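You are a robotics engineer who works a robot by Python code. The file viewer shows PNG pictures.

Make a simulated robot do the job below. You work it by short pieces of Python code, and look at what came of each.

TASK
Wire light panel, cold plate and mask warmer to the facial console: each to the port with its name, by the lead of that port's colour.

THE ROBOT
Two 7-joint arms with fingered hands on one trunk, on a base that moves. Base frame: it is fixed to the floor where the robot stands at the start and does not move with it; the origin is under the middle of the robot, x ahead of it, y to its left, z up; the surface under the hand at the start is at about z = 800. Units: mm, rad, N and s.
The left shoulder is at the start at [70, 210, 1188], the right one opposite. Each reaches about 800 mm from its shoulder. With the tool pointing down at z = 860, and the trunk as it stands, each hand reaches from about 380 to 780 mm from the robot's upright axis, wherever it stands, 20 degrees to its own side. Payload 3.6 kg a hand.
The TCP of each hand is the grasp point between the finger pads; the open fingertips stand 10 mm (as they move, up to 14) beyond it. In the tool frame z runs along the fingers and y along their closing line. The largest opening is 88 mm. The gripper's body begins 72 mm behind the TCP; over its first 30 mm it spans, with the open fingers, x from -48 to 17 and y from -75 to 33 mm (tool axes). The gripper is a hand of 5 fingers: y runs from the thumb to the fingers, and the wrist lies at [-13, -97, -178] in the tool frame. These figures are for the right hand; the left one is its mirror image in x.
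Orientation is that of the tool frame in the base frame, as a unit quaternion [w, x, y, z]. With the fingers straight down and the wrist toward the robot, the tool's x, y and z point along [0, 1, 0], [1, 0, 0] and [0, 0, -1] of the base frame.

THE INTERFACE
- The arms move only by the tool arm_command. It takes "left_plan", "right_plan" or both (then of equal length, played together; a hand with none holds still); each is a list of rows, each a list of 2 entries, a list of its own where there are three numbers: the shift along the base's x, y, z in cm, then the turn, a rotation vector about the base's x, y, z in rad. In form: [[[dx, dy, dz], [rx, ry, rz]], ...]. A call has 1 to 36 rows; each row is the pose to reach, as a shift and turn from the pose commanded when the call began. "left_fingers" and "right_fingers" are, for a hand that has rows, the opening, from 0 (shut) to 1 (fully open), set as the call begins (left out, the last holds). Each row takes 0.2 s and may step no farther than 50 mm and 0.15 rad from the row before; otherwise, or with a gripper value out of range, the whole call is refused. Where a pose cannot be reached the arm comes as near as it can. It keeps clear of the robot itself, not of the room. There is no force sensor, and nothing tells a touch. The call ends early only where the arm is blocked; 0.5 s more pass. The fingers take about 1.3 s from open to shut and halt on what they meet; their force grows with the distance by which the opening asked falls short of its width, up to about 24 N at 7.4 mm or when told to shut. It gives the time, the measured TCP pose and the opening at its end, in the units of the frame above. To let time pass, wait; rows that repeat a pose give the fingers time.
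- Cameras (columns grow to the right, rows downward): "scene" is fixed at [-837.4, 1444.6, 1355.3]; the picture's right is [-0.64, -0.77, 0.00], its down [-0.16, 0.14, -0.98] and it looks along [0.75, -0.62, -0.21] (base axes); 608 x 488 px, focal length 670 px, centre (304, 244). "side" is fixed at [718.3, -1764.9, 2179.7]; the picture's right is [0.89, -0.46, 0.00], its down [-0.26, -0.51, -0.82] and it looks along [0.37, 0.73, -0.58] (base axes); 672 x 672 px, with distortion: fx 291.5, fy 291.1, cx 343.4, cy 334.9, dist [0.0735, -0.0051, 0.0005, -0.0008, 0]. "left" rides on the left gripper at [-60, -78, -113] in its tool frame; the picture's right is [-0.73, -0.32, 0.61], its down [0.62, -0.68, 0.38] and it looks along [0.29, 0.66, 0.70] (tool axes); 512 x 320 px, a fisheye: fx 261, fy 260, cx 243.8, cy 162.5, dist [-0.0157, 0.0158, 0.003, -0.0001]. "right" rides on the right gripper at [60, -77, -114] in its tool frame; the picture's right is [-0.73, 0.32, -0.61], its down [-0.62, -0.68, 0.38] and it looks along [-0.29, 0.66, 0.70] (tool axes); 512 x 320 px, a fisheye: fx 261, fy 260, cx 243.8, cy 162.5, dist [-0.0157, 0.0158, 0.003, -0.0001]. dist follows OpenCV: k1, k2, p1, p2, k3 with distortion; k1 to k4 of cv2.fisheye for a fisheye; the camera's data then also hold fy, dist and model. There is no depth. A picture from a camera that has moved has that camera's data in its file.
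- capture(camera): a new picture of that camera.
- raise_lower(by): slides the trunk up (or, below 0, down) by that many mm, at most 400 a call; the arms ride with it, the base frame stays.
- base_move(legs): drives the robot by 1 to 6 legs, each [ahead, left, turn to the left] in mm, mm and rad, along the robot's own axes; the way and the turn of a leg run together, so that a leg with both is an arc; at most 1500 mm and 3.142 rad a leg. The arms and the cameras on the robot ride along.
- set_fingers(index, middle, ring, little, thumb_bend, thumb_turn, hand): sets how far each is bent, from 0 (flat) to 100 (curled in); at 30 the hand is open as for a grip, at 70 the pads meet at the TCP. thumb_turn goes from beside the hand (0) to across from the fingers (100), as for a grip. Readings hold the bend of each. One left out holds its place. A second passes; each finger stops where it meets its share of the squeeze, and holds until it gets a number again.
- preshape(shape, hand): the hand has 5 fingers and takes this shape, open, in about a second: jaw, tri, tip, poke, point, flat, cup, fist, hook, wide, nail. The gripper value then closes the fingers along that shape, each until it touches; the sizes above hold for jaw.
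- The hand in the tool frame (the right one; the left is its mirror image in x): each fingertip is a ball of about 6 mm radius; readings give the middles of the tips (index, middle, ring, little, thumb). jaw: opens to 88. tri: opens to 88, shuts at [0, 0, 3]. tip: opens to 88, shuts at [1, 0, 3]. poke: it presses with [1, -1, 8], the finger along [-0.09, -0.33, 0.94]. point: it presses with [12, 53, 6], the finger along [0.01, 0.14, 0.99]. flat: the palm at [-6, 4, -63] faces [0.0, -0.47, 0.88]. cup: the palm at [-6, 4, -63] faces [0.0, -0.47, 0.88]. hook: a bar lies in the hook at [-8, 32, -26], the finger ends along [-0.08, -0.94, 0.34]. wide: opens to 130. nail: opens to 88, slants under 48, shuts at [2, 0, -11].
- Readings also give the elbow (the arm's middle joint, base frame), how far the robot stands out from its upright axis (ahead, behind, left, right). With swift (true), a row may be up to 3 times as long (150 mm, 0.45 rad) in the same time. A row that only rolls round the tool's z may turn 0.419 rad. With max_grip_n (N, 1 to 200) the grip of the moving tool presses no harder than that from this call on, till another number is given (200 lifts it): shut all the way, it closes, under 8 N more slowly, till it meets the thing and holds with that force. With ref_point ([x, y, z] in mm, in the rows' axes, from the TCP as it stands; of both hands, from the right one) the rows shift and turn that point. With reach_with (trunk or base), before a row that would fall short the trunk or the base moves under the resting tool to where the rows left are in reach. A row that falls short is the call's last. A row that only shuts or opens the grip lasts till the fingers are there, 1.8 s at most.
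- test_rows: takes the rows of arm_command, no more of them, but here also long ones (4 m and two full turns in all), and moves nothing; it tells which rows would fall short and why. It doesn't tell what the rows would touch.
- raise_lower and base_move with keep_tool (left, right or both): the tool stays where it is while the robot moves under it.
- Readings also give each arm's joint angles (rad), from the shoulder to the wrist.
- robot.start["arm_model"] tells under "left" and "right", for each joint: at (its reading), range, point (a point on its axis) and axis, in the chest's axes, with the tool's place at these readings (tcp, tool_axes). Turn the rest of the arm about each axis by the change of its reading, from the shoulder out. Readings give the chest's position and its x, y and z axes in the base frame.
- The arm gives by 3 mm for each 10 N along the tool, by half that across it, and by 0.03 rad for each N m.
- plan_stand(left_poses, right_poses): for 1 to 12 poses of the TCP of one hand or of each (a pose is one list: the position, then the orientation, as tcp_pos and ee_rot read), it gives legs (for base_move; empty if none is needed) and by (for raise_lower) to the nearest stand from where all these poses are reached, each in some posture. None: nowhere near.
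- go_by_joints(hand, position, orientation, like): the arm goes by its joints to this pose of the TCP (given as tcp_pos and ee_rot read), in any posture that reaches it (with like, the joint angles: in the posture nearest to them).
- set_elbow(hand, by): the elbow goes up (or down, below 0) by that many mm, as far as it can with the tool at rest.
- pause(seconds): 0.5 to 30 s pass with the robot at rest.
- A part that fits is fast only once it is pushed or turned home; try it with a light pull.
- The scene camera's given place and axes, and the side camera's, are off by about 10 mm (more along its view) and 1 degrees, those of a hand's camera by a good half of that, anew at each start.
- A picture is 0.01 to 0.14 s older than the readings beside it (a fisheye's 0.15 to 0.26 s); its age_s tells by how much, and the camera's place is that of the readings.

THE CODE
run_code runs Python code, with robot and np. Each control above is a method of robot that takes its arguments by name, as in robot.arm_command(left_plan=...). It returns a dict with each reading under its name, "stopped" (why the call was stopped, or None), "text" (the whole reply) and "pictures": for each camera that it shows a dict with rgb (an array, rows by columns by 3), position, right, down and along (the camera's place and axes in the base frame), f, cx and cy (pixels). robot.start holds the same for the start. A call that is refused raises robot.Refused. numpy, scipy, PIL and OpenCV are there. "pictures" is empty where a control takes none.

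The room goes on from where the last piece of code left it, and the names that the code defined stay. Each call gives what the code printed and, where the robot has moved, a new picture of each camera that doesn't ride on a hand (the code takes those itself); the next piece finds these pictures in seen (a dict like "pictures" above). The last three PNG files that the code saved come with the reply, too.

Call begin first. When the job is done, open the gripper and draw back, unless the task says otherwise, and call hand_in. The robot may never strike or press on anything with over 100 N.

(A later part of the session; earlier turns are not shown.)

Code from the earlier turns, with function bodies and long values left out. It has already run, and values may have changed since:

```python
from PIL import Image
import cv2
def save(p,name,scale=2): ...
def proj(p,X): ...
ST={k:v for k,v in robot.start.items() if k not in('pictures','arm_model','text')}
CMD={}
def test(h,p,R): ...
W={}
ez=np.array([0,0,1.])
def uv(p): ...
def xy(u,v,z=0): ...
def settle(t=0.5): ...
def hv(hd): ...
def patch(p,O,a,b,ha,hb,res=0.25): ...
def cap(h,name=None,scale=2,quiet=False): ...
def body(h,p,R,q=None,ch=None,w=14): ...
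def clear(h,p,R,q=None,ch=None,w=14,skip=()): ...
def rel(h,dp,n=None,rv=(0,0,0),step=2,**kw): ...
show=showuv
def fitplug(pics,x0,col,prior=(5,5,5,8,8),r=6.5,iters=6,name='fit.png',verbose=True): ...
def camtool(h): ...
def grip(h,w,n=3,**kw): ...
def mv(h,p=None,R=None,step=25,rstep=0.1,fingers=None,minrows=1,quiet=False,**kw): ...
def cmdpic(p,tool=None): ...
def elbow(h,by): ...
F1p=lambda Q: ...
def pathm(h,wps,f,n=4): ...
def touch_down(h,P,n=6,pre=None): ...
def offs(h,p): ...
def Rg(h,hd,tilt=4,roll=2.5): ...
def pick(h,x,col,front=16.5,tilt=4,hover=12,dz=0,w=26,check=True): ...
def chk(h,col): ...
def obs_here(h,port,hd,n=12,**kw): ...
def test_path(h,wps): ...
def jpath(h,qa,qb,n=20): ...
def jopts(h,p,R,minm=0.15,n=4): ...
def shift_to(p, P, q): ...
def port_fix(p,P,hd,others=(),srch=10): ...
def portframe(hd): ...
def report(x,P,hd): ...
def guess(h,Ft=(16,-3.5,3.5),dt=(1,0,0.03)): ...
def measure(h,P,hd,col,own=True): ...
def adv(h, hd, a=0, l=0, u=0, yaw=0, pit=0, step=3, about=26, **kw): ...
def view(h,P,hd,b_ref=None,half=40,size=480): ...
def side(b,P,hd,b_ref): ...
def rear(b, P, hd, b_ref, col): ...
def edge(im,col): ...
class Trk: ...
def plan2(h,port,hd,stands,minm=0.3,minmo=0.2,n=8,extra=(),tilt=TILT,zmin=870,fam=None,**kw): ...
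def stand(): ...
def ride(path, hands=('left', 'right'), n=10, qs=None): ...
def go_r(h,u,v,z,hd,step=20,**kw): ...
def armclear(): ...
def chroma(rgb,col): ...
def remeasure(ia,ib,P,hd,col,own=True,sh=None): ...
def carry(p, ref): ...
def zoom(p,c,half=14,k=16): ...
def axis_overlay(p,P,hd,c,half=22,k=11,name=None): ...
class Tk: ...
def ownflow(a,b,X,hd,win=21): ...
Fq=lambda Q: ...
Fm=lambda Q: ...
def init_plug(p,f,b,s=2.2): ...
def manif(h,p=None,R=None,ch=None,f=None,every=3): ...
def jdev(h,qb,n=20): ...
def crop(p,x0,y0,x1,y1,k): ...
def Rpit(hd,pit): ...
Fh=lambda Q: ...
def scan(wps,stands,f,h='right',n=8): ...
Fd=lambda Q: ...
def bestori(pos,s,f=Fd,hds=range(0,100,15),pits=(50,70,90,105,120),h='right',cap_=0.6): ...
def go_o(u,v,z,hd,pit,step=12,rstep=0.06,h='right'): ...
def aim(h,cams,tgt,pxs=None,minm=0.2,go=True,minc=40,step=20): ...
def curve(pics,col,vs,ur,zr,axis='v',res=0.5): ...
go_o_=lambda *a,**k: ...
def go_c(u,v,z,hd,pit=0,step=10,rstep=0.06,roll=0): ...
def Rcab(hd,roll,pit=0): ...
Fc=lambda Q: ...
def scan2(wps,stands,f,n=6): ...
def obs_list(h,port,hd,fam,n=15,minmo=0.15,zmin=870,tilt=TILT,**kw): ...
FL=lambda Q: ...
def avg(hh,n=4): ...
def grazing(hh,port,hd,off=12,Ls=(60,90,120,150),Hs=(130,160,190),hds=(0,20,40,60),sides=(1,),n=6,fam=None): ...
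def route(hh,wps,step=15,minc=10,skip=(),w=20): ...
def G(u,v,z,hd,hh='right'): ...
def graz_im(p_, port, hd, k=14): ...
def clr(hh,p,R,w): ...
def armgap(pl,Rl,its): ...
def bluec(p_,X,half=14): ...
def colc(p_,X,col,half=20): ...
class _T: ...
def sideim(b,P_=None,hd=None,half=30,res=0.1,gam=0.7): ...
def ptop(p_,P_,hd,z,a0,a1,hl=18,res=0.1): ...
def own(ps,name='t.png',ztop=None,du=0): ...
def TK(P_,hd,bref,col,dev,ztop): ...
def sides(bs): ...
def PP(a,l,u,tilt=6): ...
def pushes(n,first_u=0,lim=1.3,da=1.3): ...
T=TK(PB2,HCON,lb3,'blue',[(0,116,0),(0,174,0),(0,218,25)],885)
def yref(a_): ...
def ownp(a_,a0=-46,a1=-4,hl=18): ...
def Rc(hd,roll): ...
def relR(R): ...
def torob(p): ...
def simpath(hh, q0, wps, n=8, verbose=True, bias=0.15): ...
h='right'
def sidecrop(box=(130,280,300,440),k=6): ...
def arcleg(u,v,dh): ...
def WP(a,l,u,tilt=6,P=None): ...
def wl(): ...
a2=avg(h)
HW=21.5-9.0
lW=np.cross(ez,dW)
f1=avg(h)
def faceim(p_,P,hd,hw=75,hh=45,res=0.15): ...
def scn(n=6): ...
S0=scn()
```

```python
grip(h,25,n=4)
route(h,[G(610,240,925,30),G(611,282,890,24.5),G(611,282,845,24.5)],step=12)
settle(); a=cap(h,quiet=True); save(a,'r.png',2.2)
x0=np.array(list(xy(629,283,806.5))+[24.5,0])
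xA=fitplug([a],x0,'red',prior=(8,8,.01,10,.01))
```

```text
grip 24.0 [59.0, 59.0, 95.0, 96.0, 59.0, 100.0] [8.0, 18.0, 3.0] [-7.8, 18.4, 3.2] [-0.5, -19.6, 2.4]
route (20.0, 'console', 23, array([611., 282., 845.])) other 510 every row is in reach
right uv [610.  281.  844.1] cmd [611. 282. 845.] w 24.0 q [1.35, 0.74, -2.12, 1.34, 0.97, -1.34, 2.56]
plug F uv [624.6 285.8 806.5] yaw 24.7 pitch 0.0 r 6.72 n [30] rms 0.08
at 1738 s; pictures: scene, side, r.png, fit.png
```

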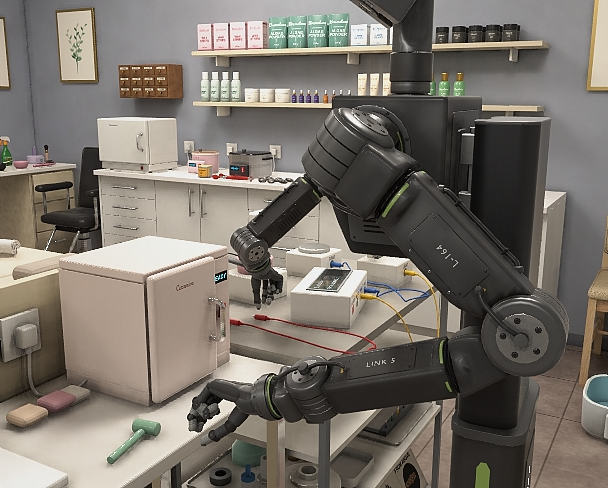

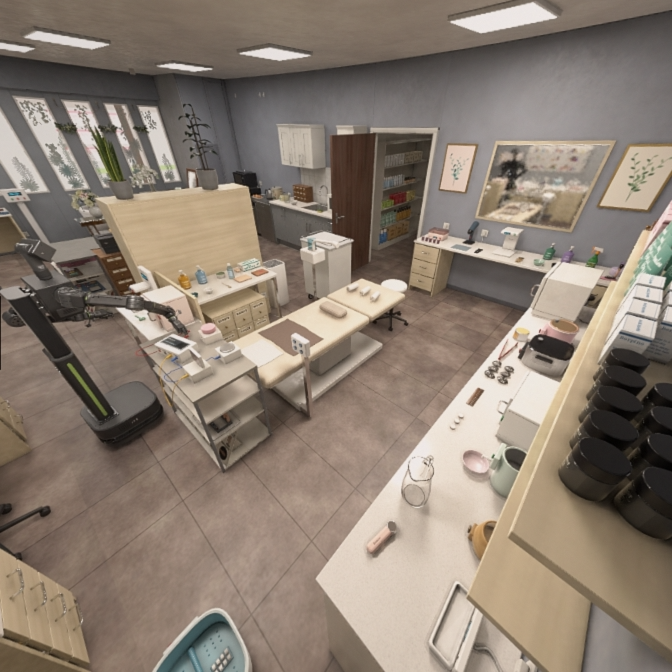

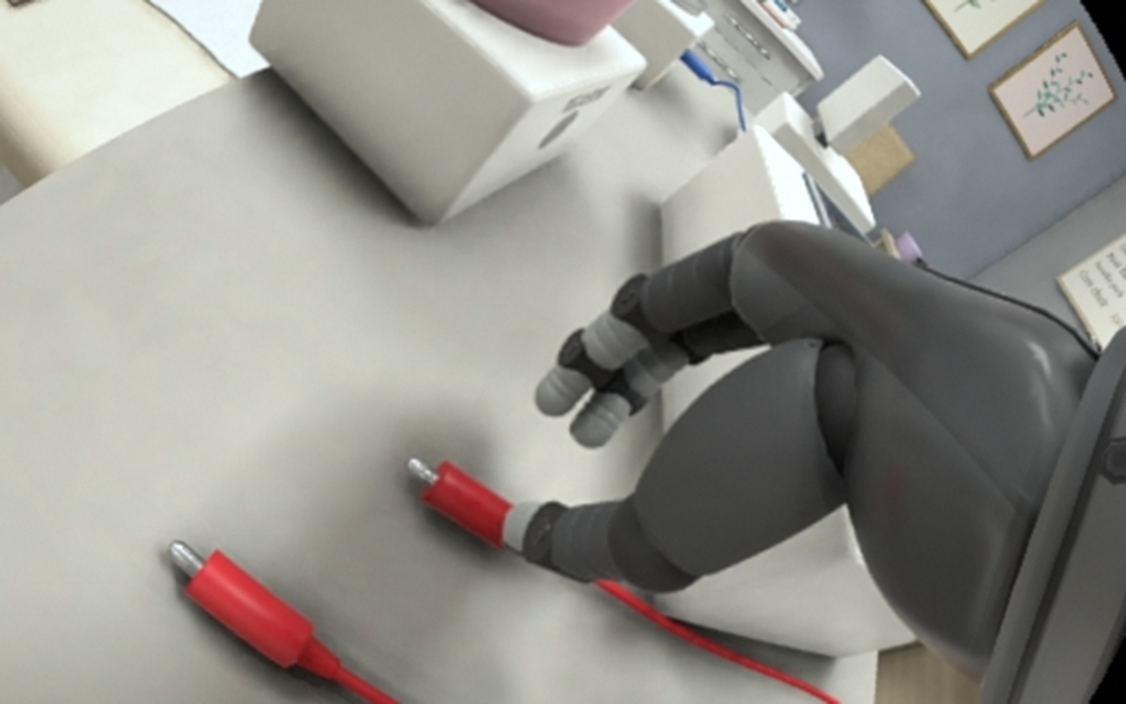

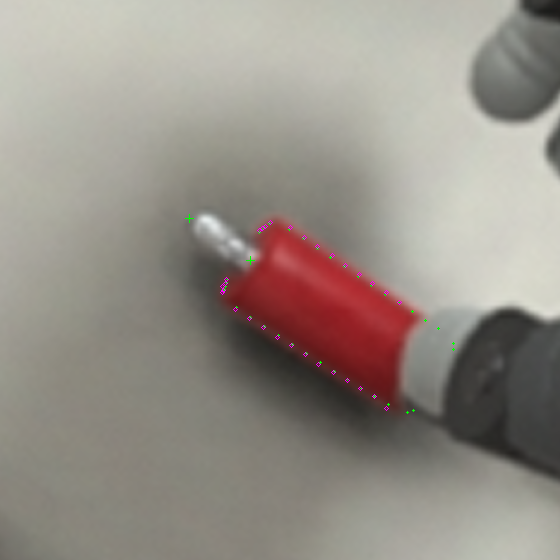

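```python
elbow(h,22)
xA=pick(h,xA,'red',front=17,w=25)
show(h); print(ST['right_fingertips'])
```

```text
None {}
right uv [610.2 280.9 844.2] cmd [611. 282. 845.] w 24.0 q [1.46, 0.67, -2.34, 1.34, 1.09, -1.24, 2.62]
 elbow [ 410.1  272.4 1231.5]
plug F uv [624.9 285.9 806.5] yaw 24.5 pitch 0.0 r 6.76 n [30] rms 0.10
[(16.0, 'console', 28), (65.0, 'cabinet', 34), (69.0, 'warm', 4)]
plug F uv [625.5 286.3 806.5] yaw 24.2 pitch 0.0 r 6.74 n [31] rms 0.11
off [ 1.1 -0.1  0. ]
 cmd z 811.0 read 810.5 moved 1.73 (2.3, -0.24)
 cmd z 810.0 read 810.3 moved 0.02 (0.6, 0.77)
plug F uv [625.9 287.5 806.5] yaw 24.7 pitch 0.0 r 6.82 n [33] rms 0.13
F in tool [16.5  0.4  4.6] [609.1 287.2 810. ]
right uv [608.7 286.6 810.3] cmd [609.7 285.4 810. ] w 24.1 q [1.34, 0.62, -2.27, 1.23, 1.07, -1.22, 2.61]
[[8.0, 18.0, 3.0], [-7.8, 18.4, 3.2], [-21.1, -6.0, -46.5], [-30.0, -6.8, -52.6], [0.0, -19.0, 2.1]]
at 1746 s; pictures: scene, side, right.png, fit.png
```

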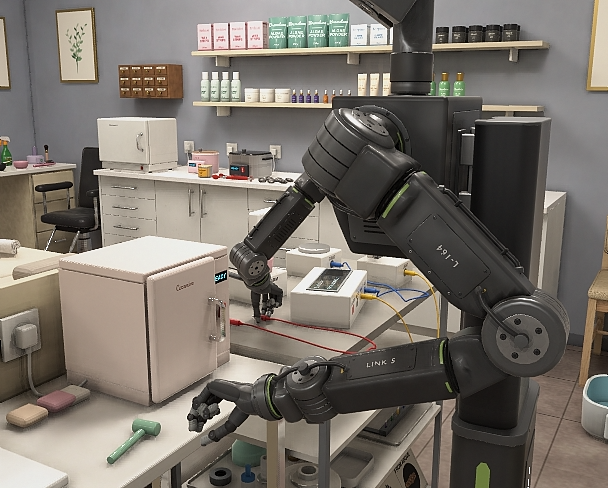

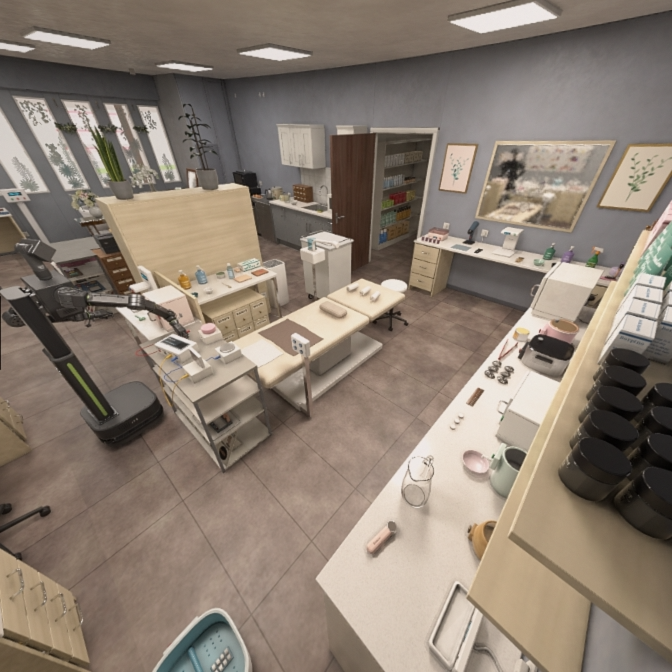

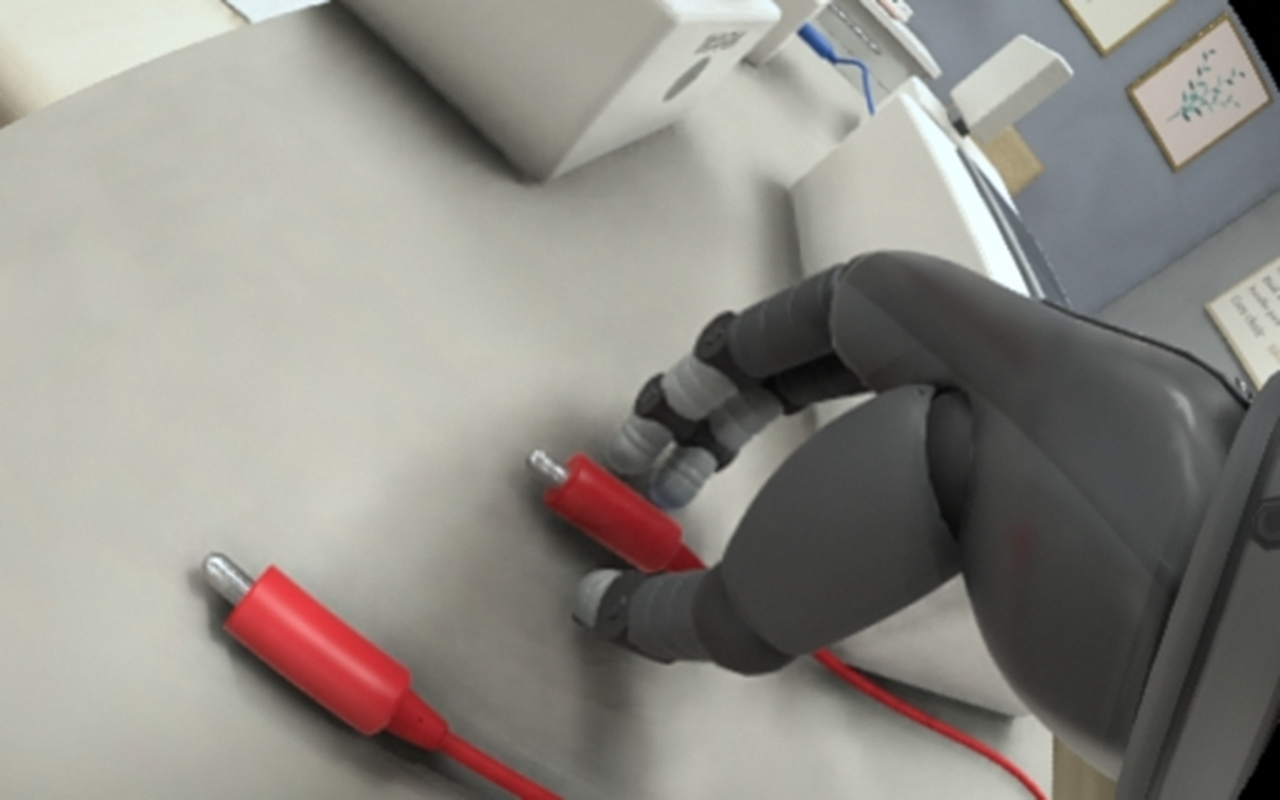

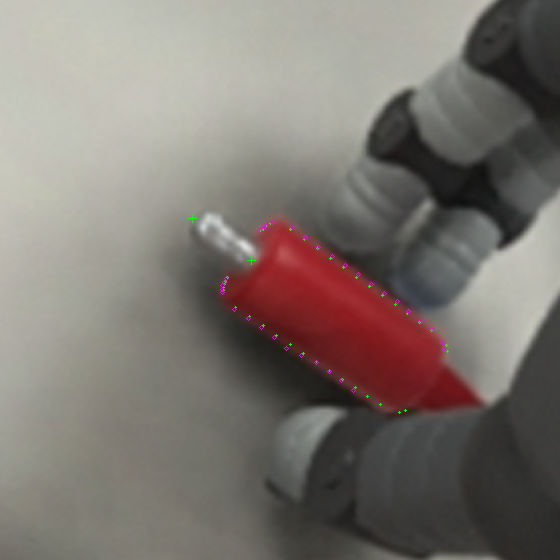

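```python
rel(h,0.3*ez,n=1)
grip(h,0,n=8,max_grip_n=8)
g0=chk(h,'red')
rel(h,12*ez,n=5)
g1=chk(h,'red')
show(h)
Image.fromarray(np.hstack([x['rgb'][150:260,190:320] for x in (g0,g1)])).resize((1300,550),Image.LANCZOS).save('r.png')
```

```text
grip 7.7 [66.0, 67.0, 100.0, 100.0, 65.0, 100.0] [7.9, 10.2, 2.9] [-6.9, 9.3, 4.8] [-0.4, -12.5, 2.8]
in hand: F [16.4  0.1  5.7] on y=-1.4: [17.2 -1.4  3.7] dir [1.0, 0.007, -0.011]
   width 7.7
in hand: F [15.6  0.8  7.1] on y=-1.4: [16.9 -1.4  4. ] dir [1.0, -0.024, -0.018]
   width 7.6
right uv [609.6 285.6 822.4] cmd [609.7 285.4 822.3] w 7.6 q [1.37, 0.65, -2.27, 1.27, 1.06, -1.24, 2.61]
at 1751 s; pictures: scene, side, fit.png, r.png
```

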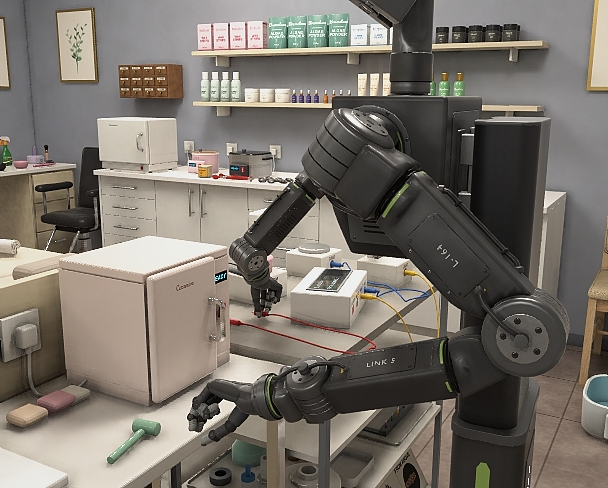

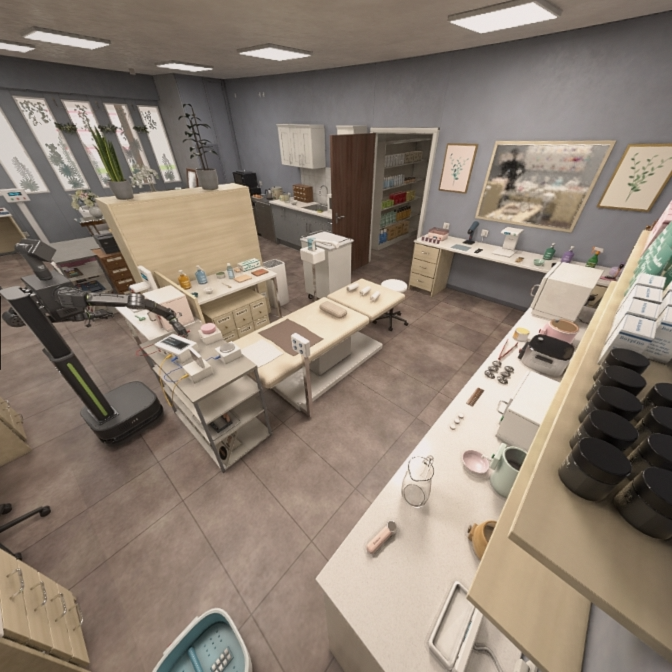

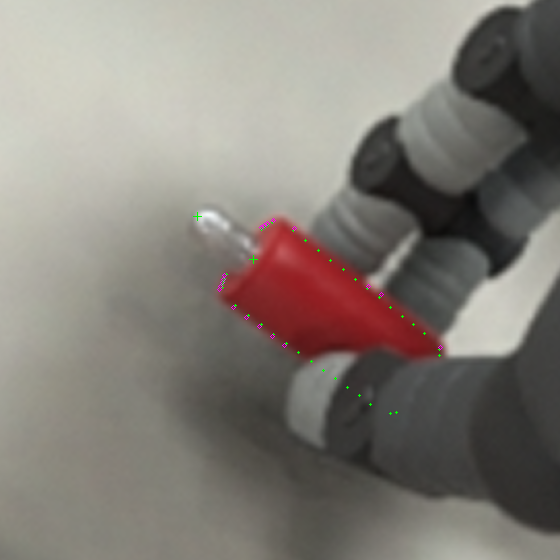

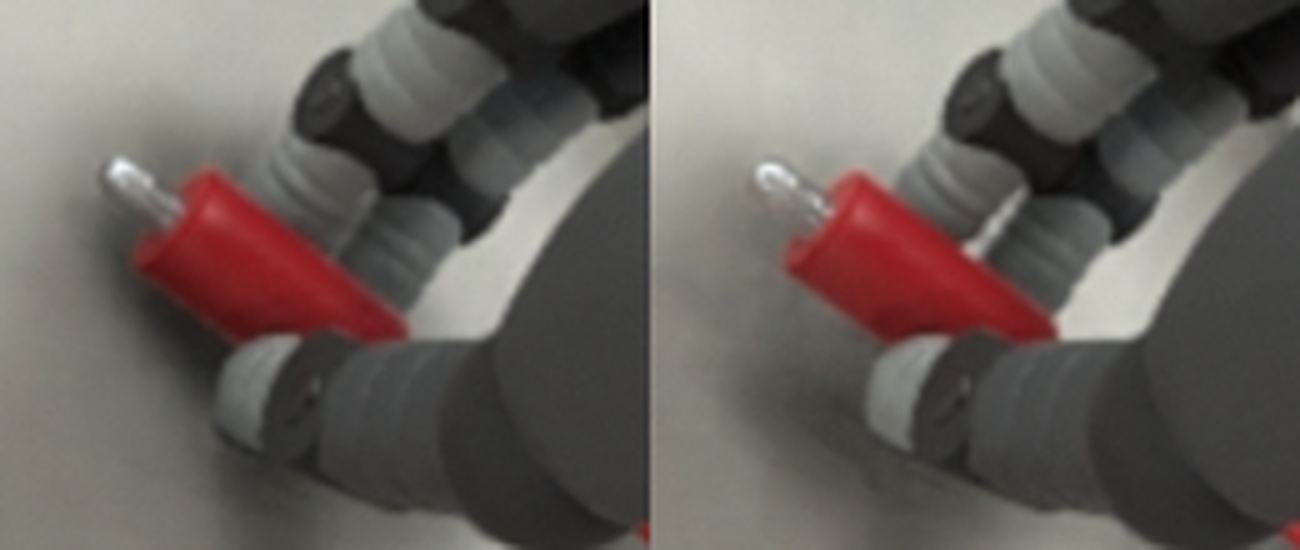

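```python
rel(h,-11.5*ez,n=5)
grip(h,20,n=4)
rel(h,-1.6*ez,n=2); settle(); show(h)
p=cap(h,quiet=True); xA=fitplug([p],xA,'red',prior=(8,8,.01,10,.01)); t=p['position']-CMD[h][1]@camtool(h)[0]; print('F in tool',CMD[h][1].T@(xA[:3]-t),uv(t))
grip(h,0,n=8,max_grip_n=8)
g0=chk(h,'red')
rel(h,12*ez,n=5)
g1=chk(h,'red')
show(h)
Image.fromarray(np.hstack([x['rgb'][150:260,190:320] for x in (g0,g1)])).resize((1300,550),Image.LANCZOS).save('r.png')
```

```text
grip 21.7 [60.0, 61.0, 95.0, 97.0, 59.0, 100.0] [7.8, 15.7, 4.6] [-6.8, 15.6, 3.1] [0.1, -16.5, 2.3]
right uv [609.1 285.2 810.4] cmd [609.7 285.4 809.2] w 20.3 q [1.33, 0.63, -2.26, 1.23, 1.06, -1.22, 2.61]
plug F uv [624.  285.9 806.5] yaw 21.6 pitch 0.0 r 6.97 n [28] rms 0.16
F in tool [15.6  0.4  5.2] [608.1 285.8 810.6]
grip 8.7 [66.0, 66.0, 100.0, 100.0, 66.0, 100.0] [7.4, 8.2, 4.0] [-8.1, 10.3, 3.0] [0.0, -11.6, 2.2]
in hand: F [17.3 -2.3  3.5] on y=-1.2: [16.7 -1.2  5.1] dir [0.997, -0.034, 0.072]
   width 8.7
in hand: F [17.1 -2.4  3.6] on y=-1.2: [16.5 -1.2  5.4] dir [0.994, -0.023, 0.105]
   width 8.6
right uv [608.3 286.2 822.3] cmd [609.7 285.4 821.2] w 8.6 q [1.36, 0.65, -2.26, 1.28, 1.05, -1.25, 2.61]
at 1760 s; pictures: scene, side, fit.png, r.png
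```

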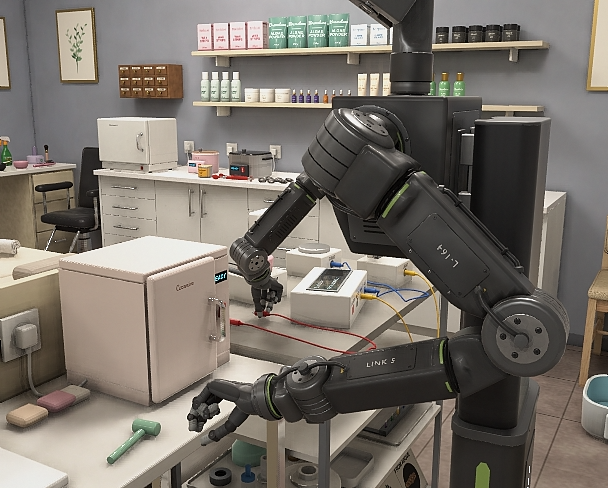

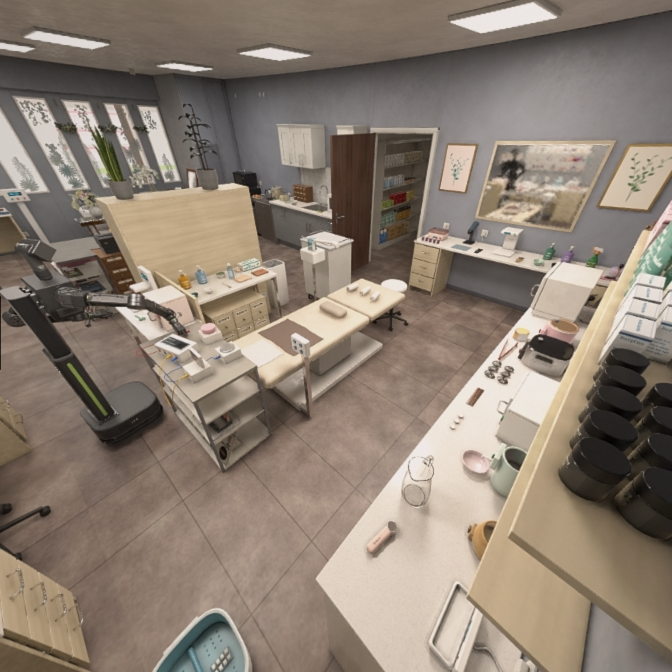

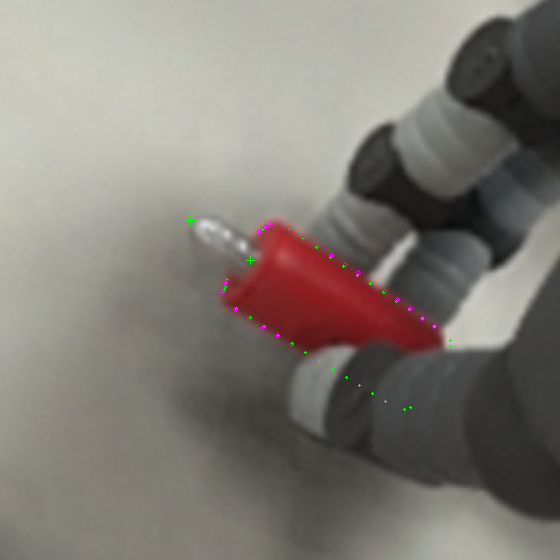

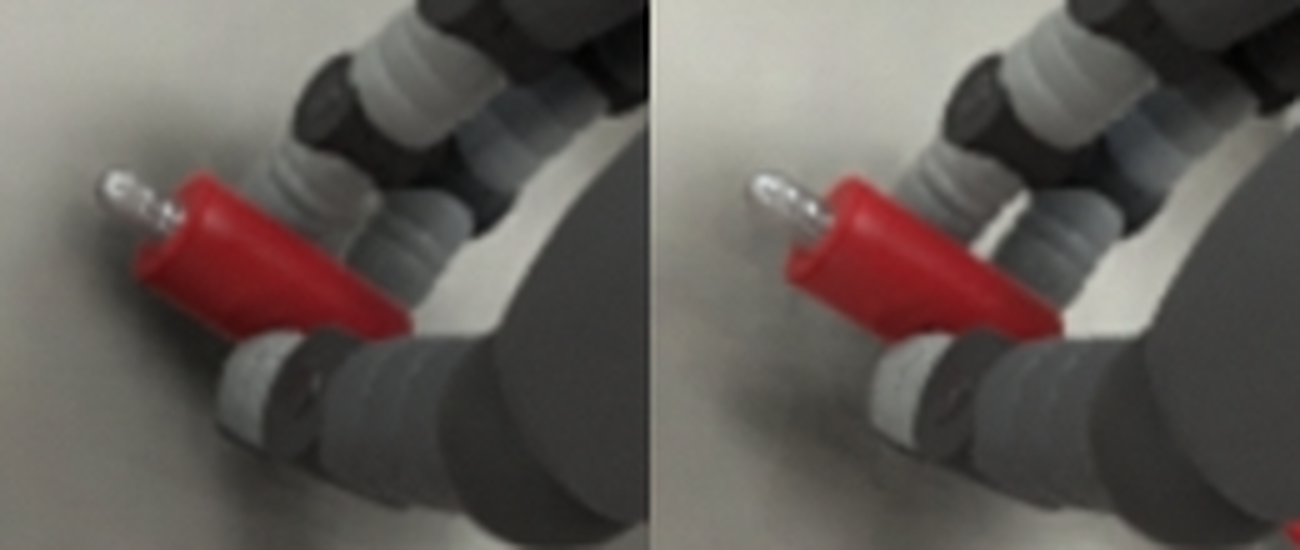

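```python
print(test_path(h,[G(612,286,835,24.5),G(705,286,835,22),G(640,255,842,17),G(632,215,843,HW)]))
go_r(h,612,286,835,24.5,step=5); go_r(h,705,286,835,22,step=5)
g2=chk(h,'red')
go_r(h,640,255,842,17,step=5); go_r(h,630,215,843,HW,step=5)
g3=chk(h,'red'); save(g3,'r.png')
S1=scn(3)
Image.fromarray(S1['rgb'][255:365,215:395].astype(np.uint8)).resize((1260,770),Image.BICUBIC).save('s.png')
```

```text
every row is in reach
right uv [610.6 286.2 836. ] cmd [612. 286. 835.] w 8.6 q [1.4, 0.68, -2.25, 1.32, 1.04, -1.26, 2.61]
right uv [703.  288.5 834.7] cmd [705. 286. 835.] w 8.6 q [1.22, 0.35, -2.09, 0.52, 1.22, -1.18, 2.17]
in hand: F [17.2 -2.4  3.8] on y=-1.2: [16.5 -1.2  5.6] dir [0.992, -0.019, 0.128]
   width 8.6
right uv [640.9 255.5 842.9] cmd [640. 255. 842.] w 8.6 q [1.35, 0.63, -2.18, 1.07, 1.15, -1.27, 2.48]
right uv [628.7 215.8 843.3] cmd [630. 215. 843.] w 8.6 q [1.36, 0.69, -2.21, 1.04, 1.2, -1.24, 2.48]
in hand: F [17.1 -2.3  3.4] on y=-1.2: [16.5 -1.2  5. ] dir [0.996, -0.023, 0.082]
   width 8.6
at 1773 s; pictures: scene, side, fit.png, r.png, s.png
```

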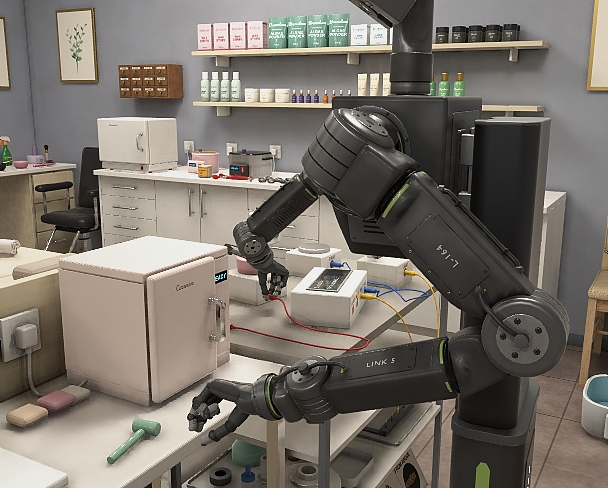

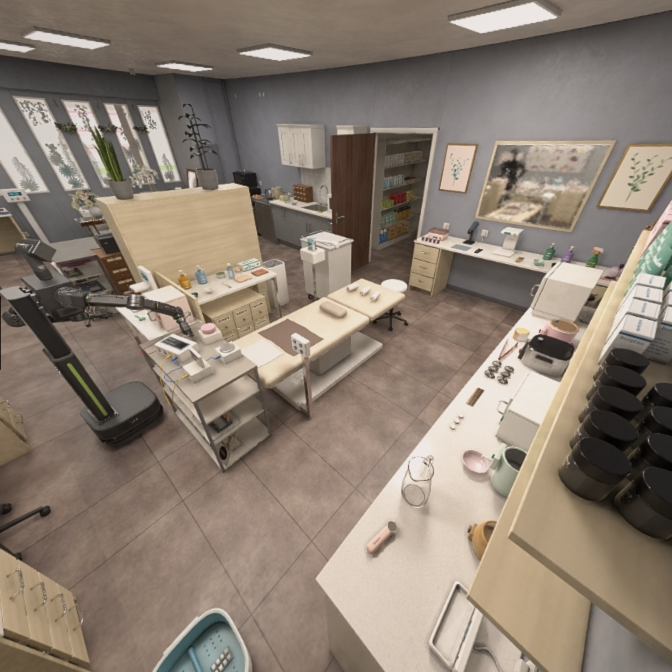

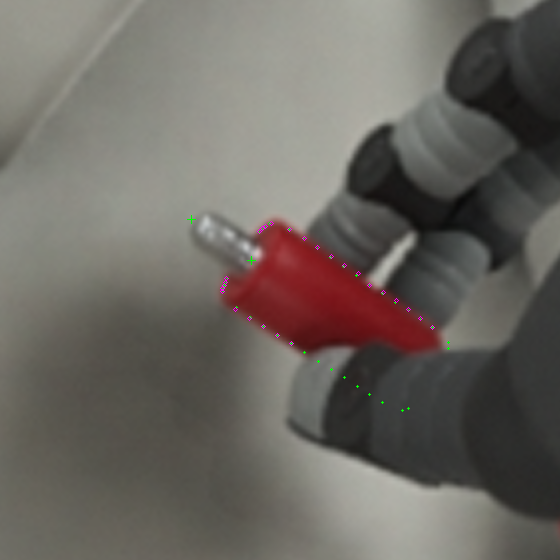

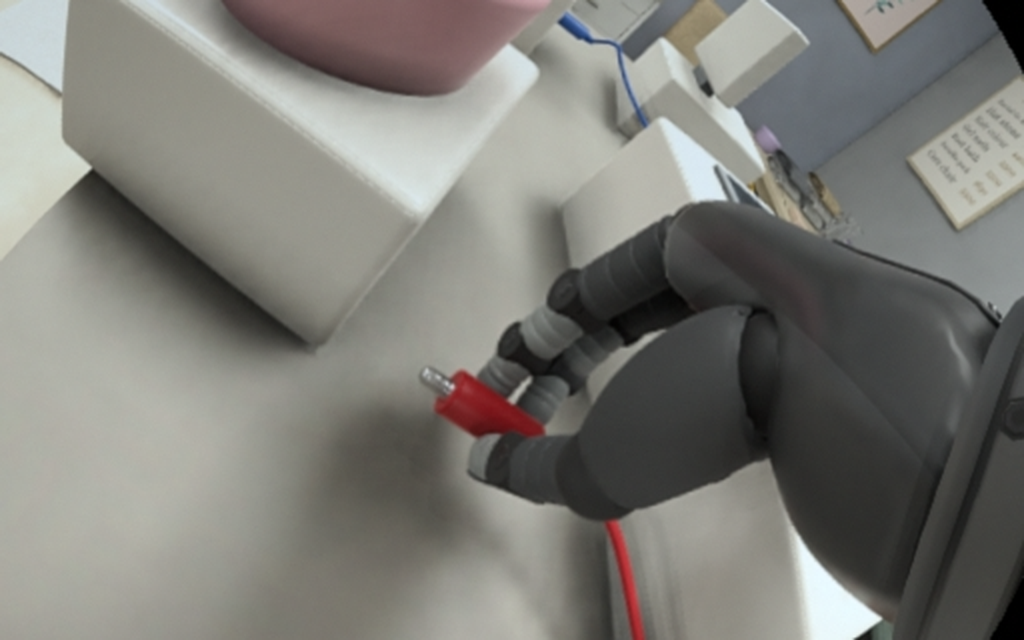

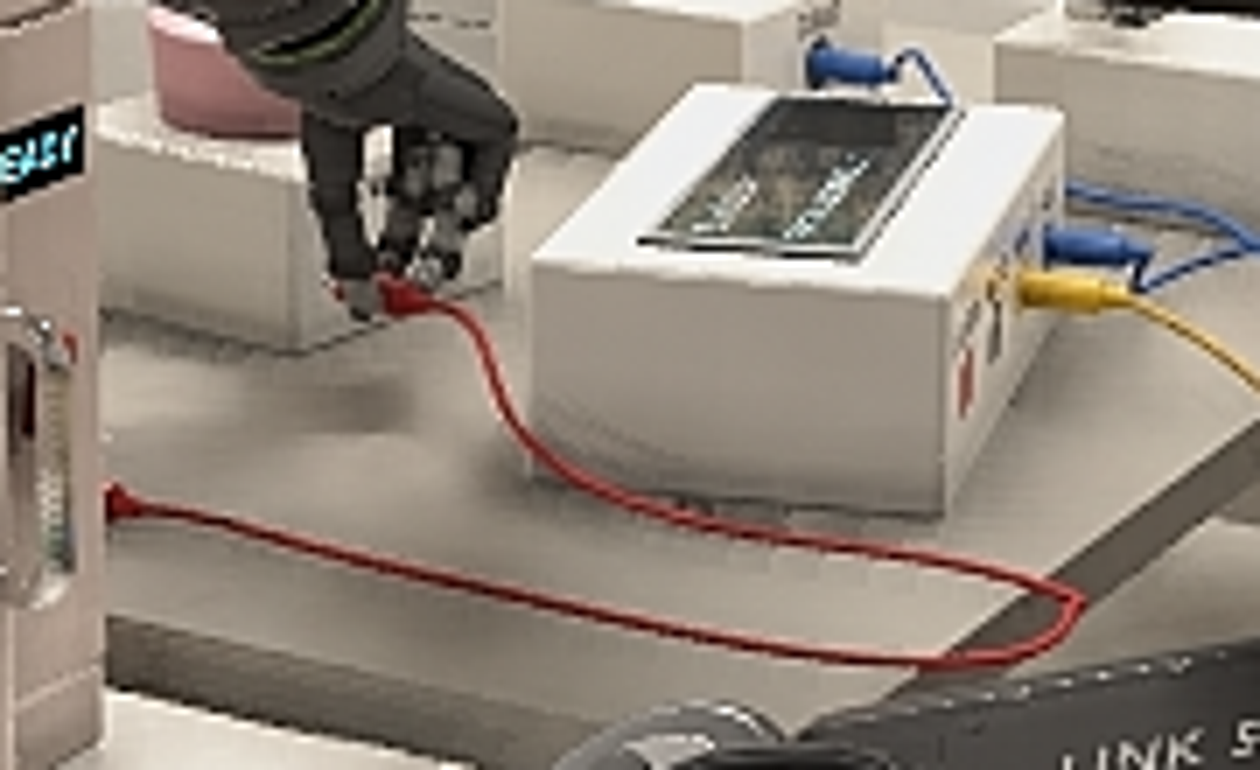

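```python
P=W['wPort']; M=portframe(HW)
def WQ(a,l,u,tilt=4,yaw=0): return P+M.T@np.array([a,l,u],float), Rg(h,HW+yaw,tilt=tilt)
print(clear(h,*WQ(-33,0,3.5),w=9), test_path(h,[WQ(-35,40,3.5),WQ(-33,0,3.5)]))
mv(h,*WQ(-35,40,3.5),step=4); g4=chk(h,'red')
mv(h,*WQ(-33,-1,3.5,yaw=-1),step=4); g5=chk(h,'red')
a=avg(h); save(a,'r.png')
S1=scn(4)
def scrop(S,box=(255,268,300,303),k=14): return np.array(Image.fromarray(np.clip(S['rgb'][box[1]:box[3],box[0]:box[2]],0,255).astype(np.uint8)).resize(((box[2]-box[0])*k,(box[3]-box[1])*k),Image.BICUBIC))
Image.fromarray(np.hstack([scrop(S0),scrop(S1)])).save('s.png')
```

```text
[(7.0, 'console', 23), (16.0, 'warm', 4), (30.0, 'pot', 16)] every row is in reach
right uv [638.2 179.9 843.4] cmd [638.7 180.5 843.5] w 9.2 q [1.32, 0.69, -2.18, 0.9, 1.22, -1.19, 2.35]
in hand: F [16.8 -2.1  2.4] on y=-2.1: [16.8 -2.1  2.4] dir [1.0, -0.002, -0.022]
   width 9.2
right uv [634.3 141.2 844.1] cmd [634.2 139.7 843.5] w 6.1 q [1.29, 0.73, -2.15, 0.81, 1.23, -1.14, 2.26]
in hand: F [15.6 -1.7  4.6] on y=-1.7: [15.6 -1.7  4.6] dir [0.986, -0.12, -0.112]
   width 6.2
at 1782 s; pictures: scene, side, fit.png, r.png, s.png
```

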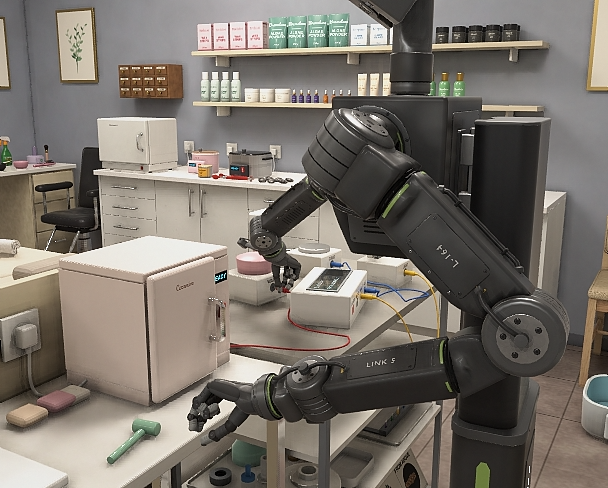

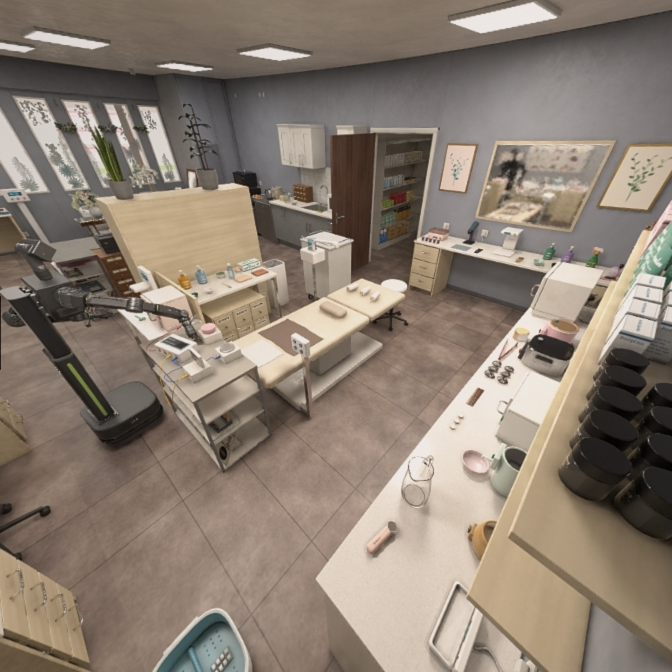

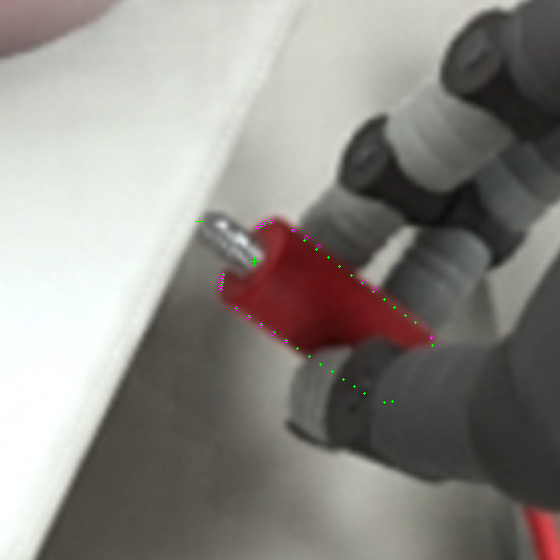

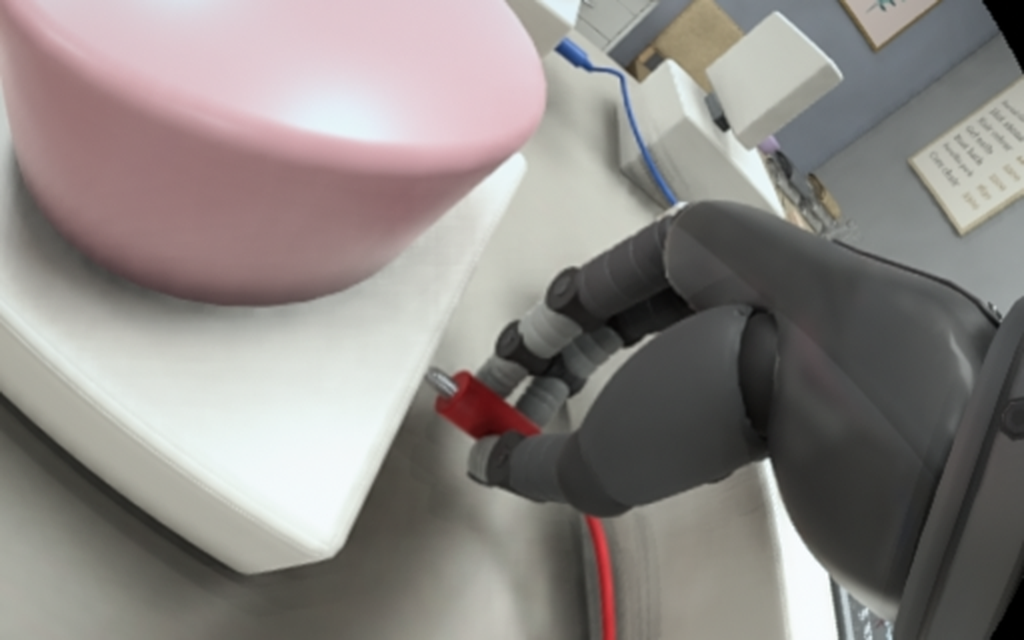

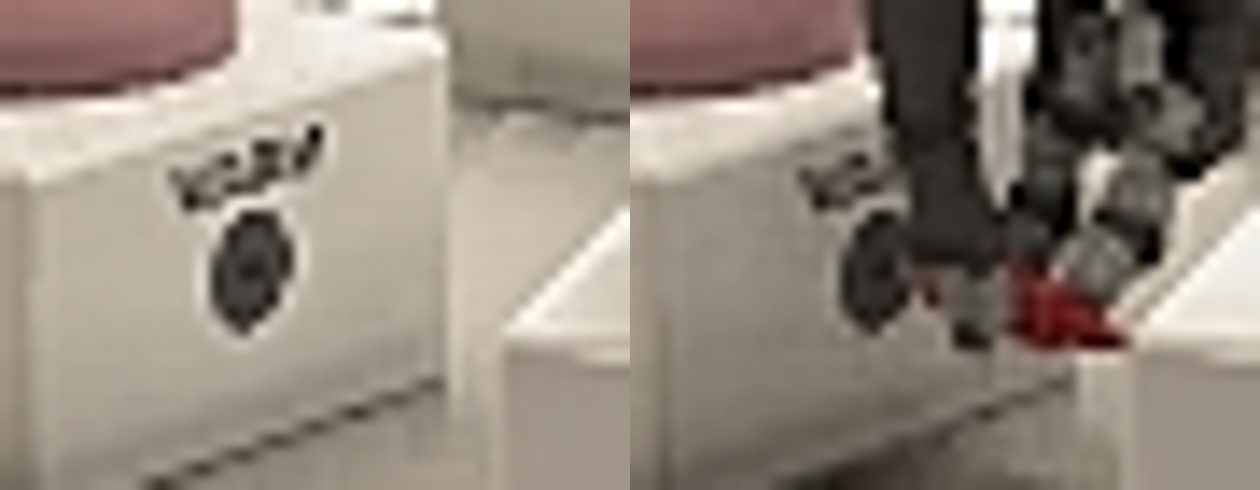

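```python
for a_,l_ in [(-33,0),(-31,0),(-33,15),(-33,-15),(-31,-15)]:
    for tilt in (4,0):
        print(a_,l_,tilt,clear(h,*WQ(a_,l_,-30,tilt=tilt),w=18,skip=('table',)))
print(test_path(h,[WQ(-32,0,-30),WQ(-32,-15,-30)]))
Pb,rb=body(h,*WQ(-32,0,-30),w=18); Rr=WQ(-32,0,-30)[1]; pp=WQ(-32,0,-30)[0]
for i in (4,16,23,26,27,28,29,30,34,35): print(i,(Rr.T@(Pb[i]-pp)).round(),rb[i])
```

```text
-33 0 4 [(5.0, 'console', 28), (16.0, 'warm', 4), (19.0, 'pot', 35)]
-33 0 0 [(9.0, 'console', 23), (13.0, 'warm', 6), (15.0, 'pot', 32)]
-31 0 4 [(7.0, 'console', 28), (14.0, 'warm', 4), (19.0, 'pot', 35)]
-31 0 0 [(11.0, 'console', 23), (11.0, 'warm', 6), (13.0, 'pot', 32)]
-33 15 4 [(11.0, 'console', 28), (16.0, 'warm', 4), (28.0, 'pot', 16)]
-33 15 0 [(13.0, 'warm', 6), (15.0, 'console', 23), (22.0, 'pot', 32)]
-33 -15 4 [(-0.0, 'console', 28), (5.0, 'pot', 35), (16.0, 'warm', 4)]
-33 -15 0 [(2.0, 'pot', 35), (3.0, 'console', 23), (13.0, 'warm', 6)]
-31 -15 4 [(1.0, 'console', 28), (4.0, 'pot', 35), (14.0, 'warm', 4)]
-31 -15 0 [(2.0, 'pot', 35), (5.0, 'console', 23), (11.0, 'warm', 6)]
every row is in reach
4 [  9.  32. -30.] 10.0
16 [  0. -27. -35.] 15.0
23 [-38.  20. -35.] 10.0
26 [-38.  20. -35.] 10.0
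27 [-38.  19. -55.] 10.0
28 [-38.  18. -75.] 10.0
29 [-15.  -5. -85.] 33.0
30 [-15. -25. -97.] 33.0
34 [ -13.  -97. -178.] 42.0
35 [  60.  -80. -120.] 24.0
at 1782 s; pictures: scene, side
```

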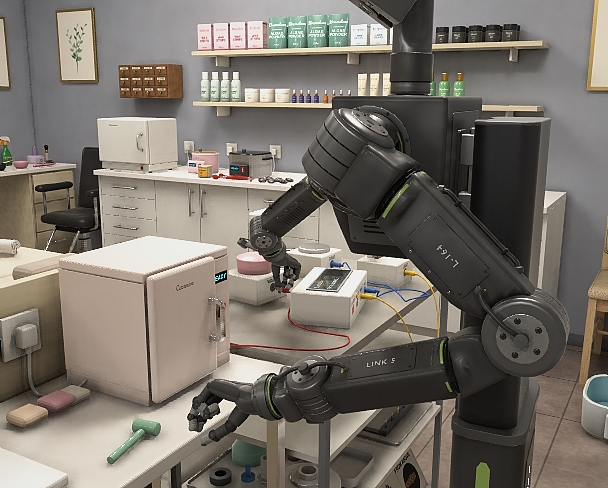

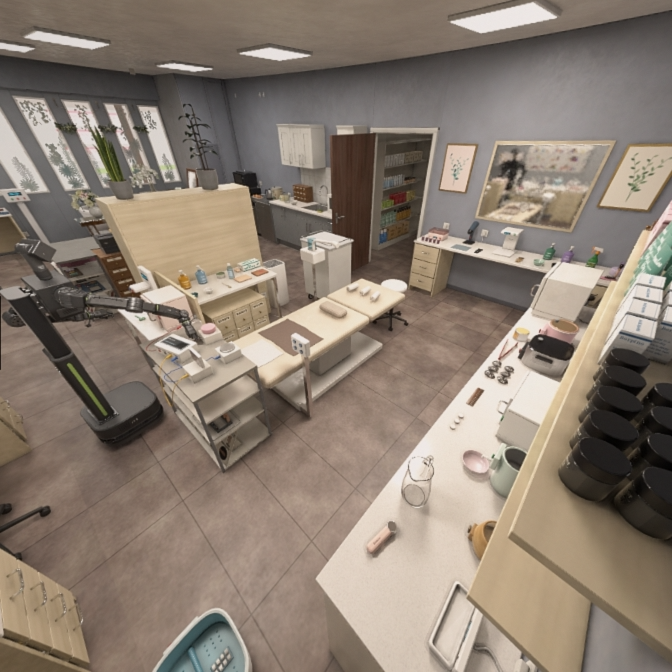

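```python
mv(h,*WQ(-32,6,-10,tilt=3),step=3); mv(h,*WQ(-32,6,-26,tilt=3),step=2)
settle(); k0=cap(h,quiet=True)
Xt=P+M.T@np.array([-18,40,-40.])
touch_down(h,P+M.T@np.array([0,62,32.]),n=7)
k1=chk(h,'red')
Image.fromarray(np.hstack([x['rgb'][150:260,190:320] for x in (k0,k1)])).resize((1300,550),Image.LANCZOS).save('r.png'); show(h)
```

```text
right uv [636.3 147.8 830.6] cmd [636.3 146.4 830. ] w 7.0 q [1.24, 0.68, -2.14, 0.73, 1.24, -1.12, 2.22]
right uv [635.2 147.6 814.1] cmd [636.3 146.4 814. ] w 7.0 q [1.18, 0.63, -2.12, 0.63, 1.26, -1.09, 2.2]
 cmd z 813.0 read 813.2 moved 0.77 (2.07, -0.56)
 cmd z 812.0 read 812.8 moved -0.05 (-0.15, 0.02)
in hand: F [17.9 -0.2  4.5] on y=-1.2: [18.5 -1.2  3.1] dir [1.0, 0.014, 0.0]
   width 7.0
right uv [634.  147.9 812.8] cmd [636.3 146.4 812. ] w 7.0 q [1.17, 0.63, -2.11, 0.62, 1.26, -1.09, 2.19]
at 1788 s; pictures: scene, side, fit.png, r.png
```

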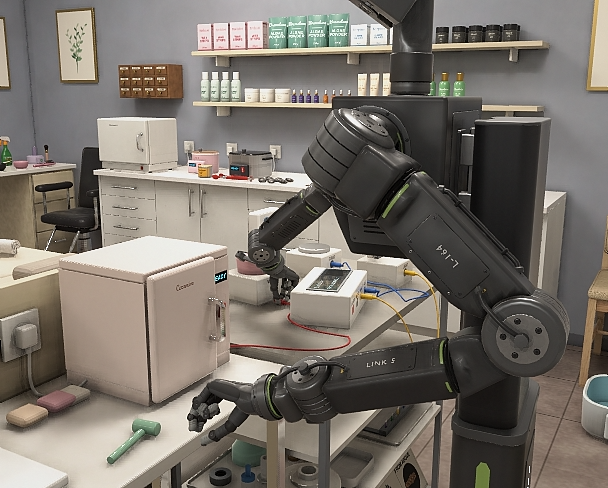

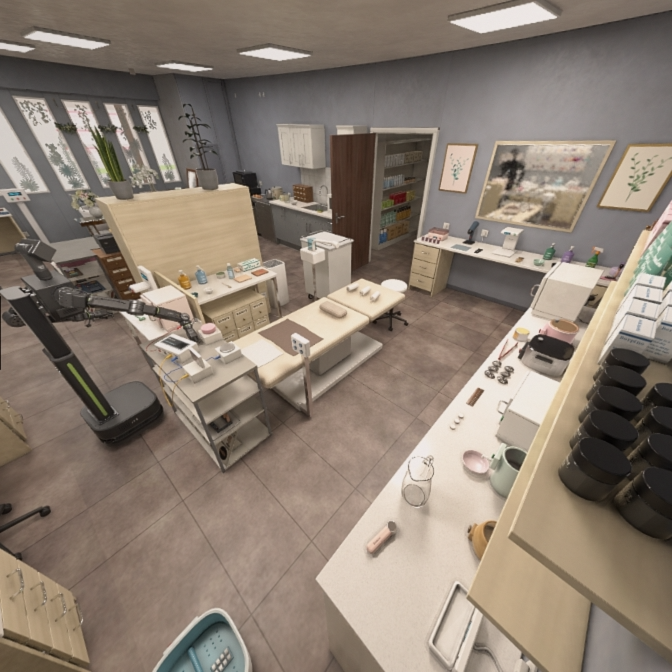

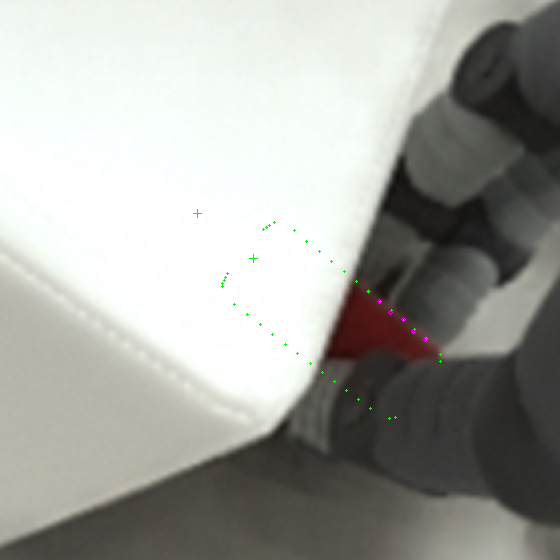

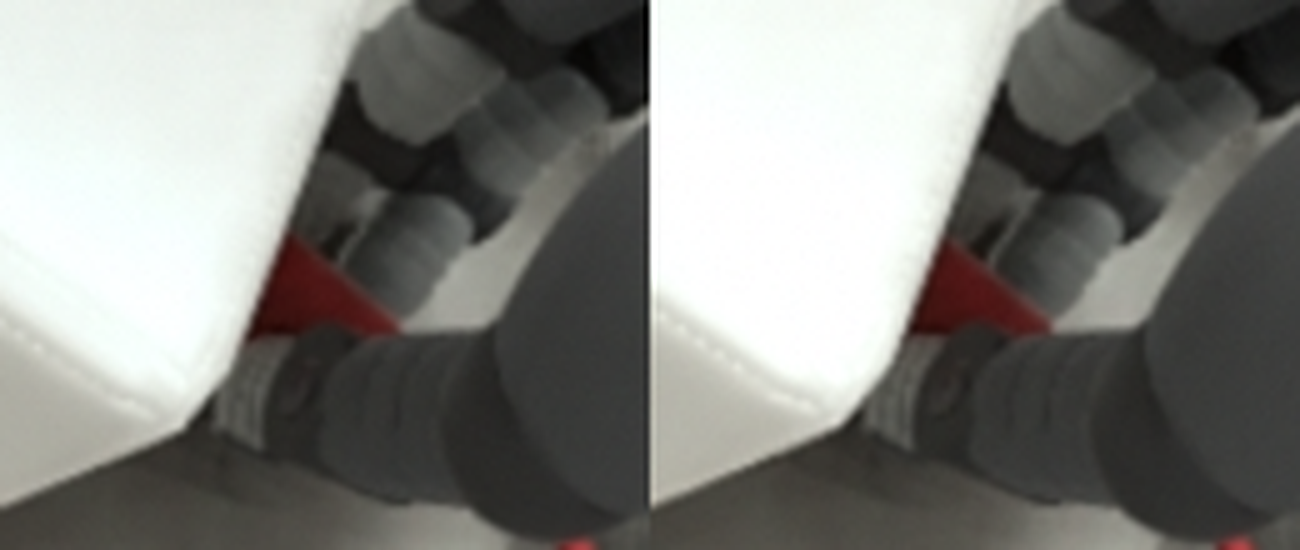

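```python
grip(h,17,n=4); k2=cap(h,quiet=True)
mv(h,*WQ(-32,6,-30.6,tilt=3),step=1); settle(); k3=cap(h,quiet=True)
S1=scn(3)
Image.fromarray(np.hstack([x['rgb'][150:260,190:320] for x in (k2,k3)])).resize((1300,550),Image.LANCZOS).save('r.png'); show(h)
Image.fromarray(scrop(S1,(255,275,310,320))).save('s.png')
```

```text
grip 15.2 [62.0, 64.0, 100.0, 100.0, 62.0, 100.0] [8.5, 14.3, 4.0] [-8.8, 12.8, 2.7] [0.0, -16.8, 2.7]
right uv [637.1 148.3 811.8] cmd [636.3 146.4 809.4] w 15.5 q [1.16, 0.61, -2.11, 0.59, 1.27, -1.08, 2.18]
right uv [637.1 148.2 811.8] cmd [636.3 146.4 809.4] w 15.6 q [1.16, 0.62, -2.11, 0.59, 1.26, -1.08, 2.18]
at 1791 s; pictures: scene, side, r.png, s.png
```

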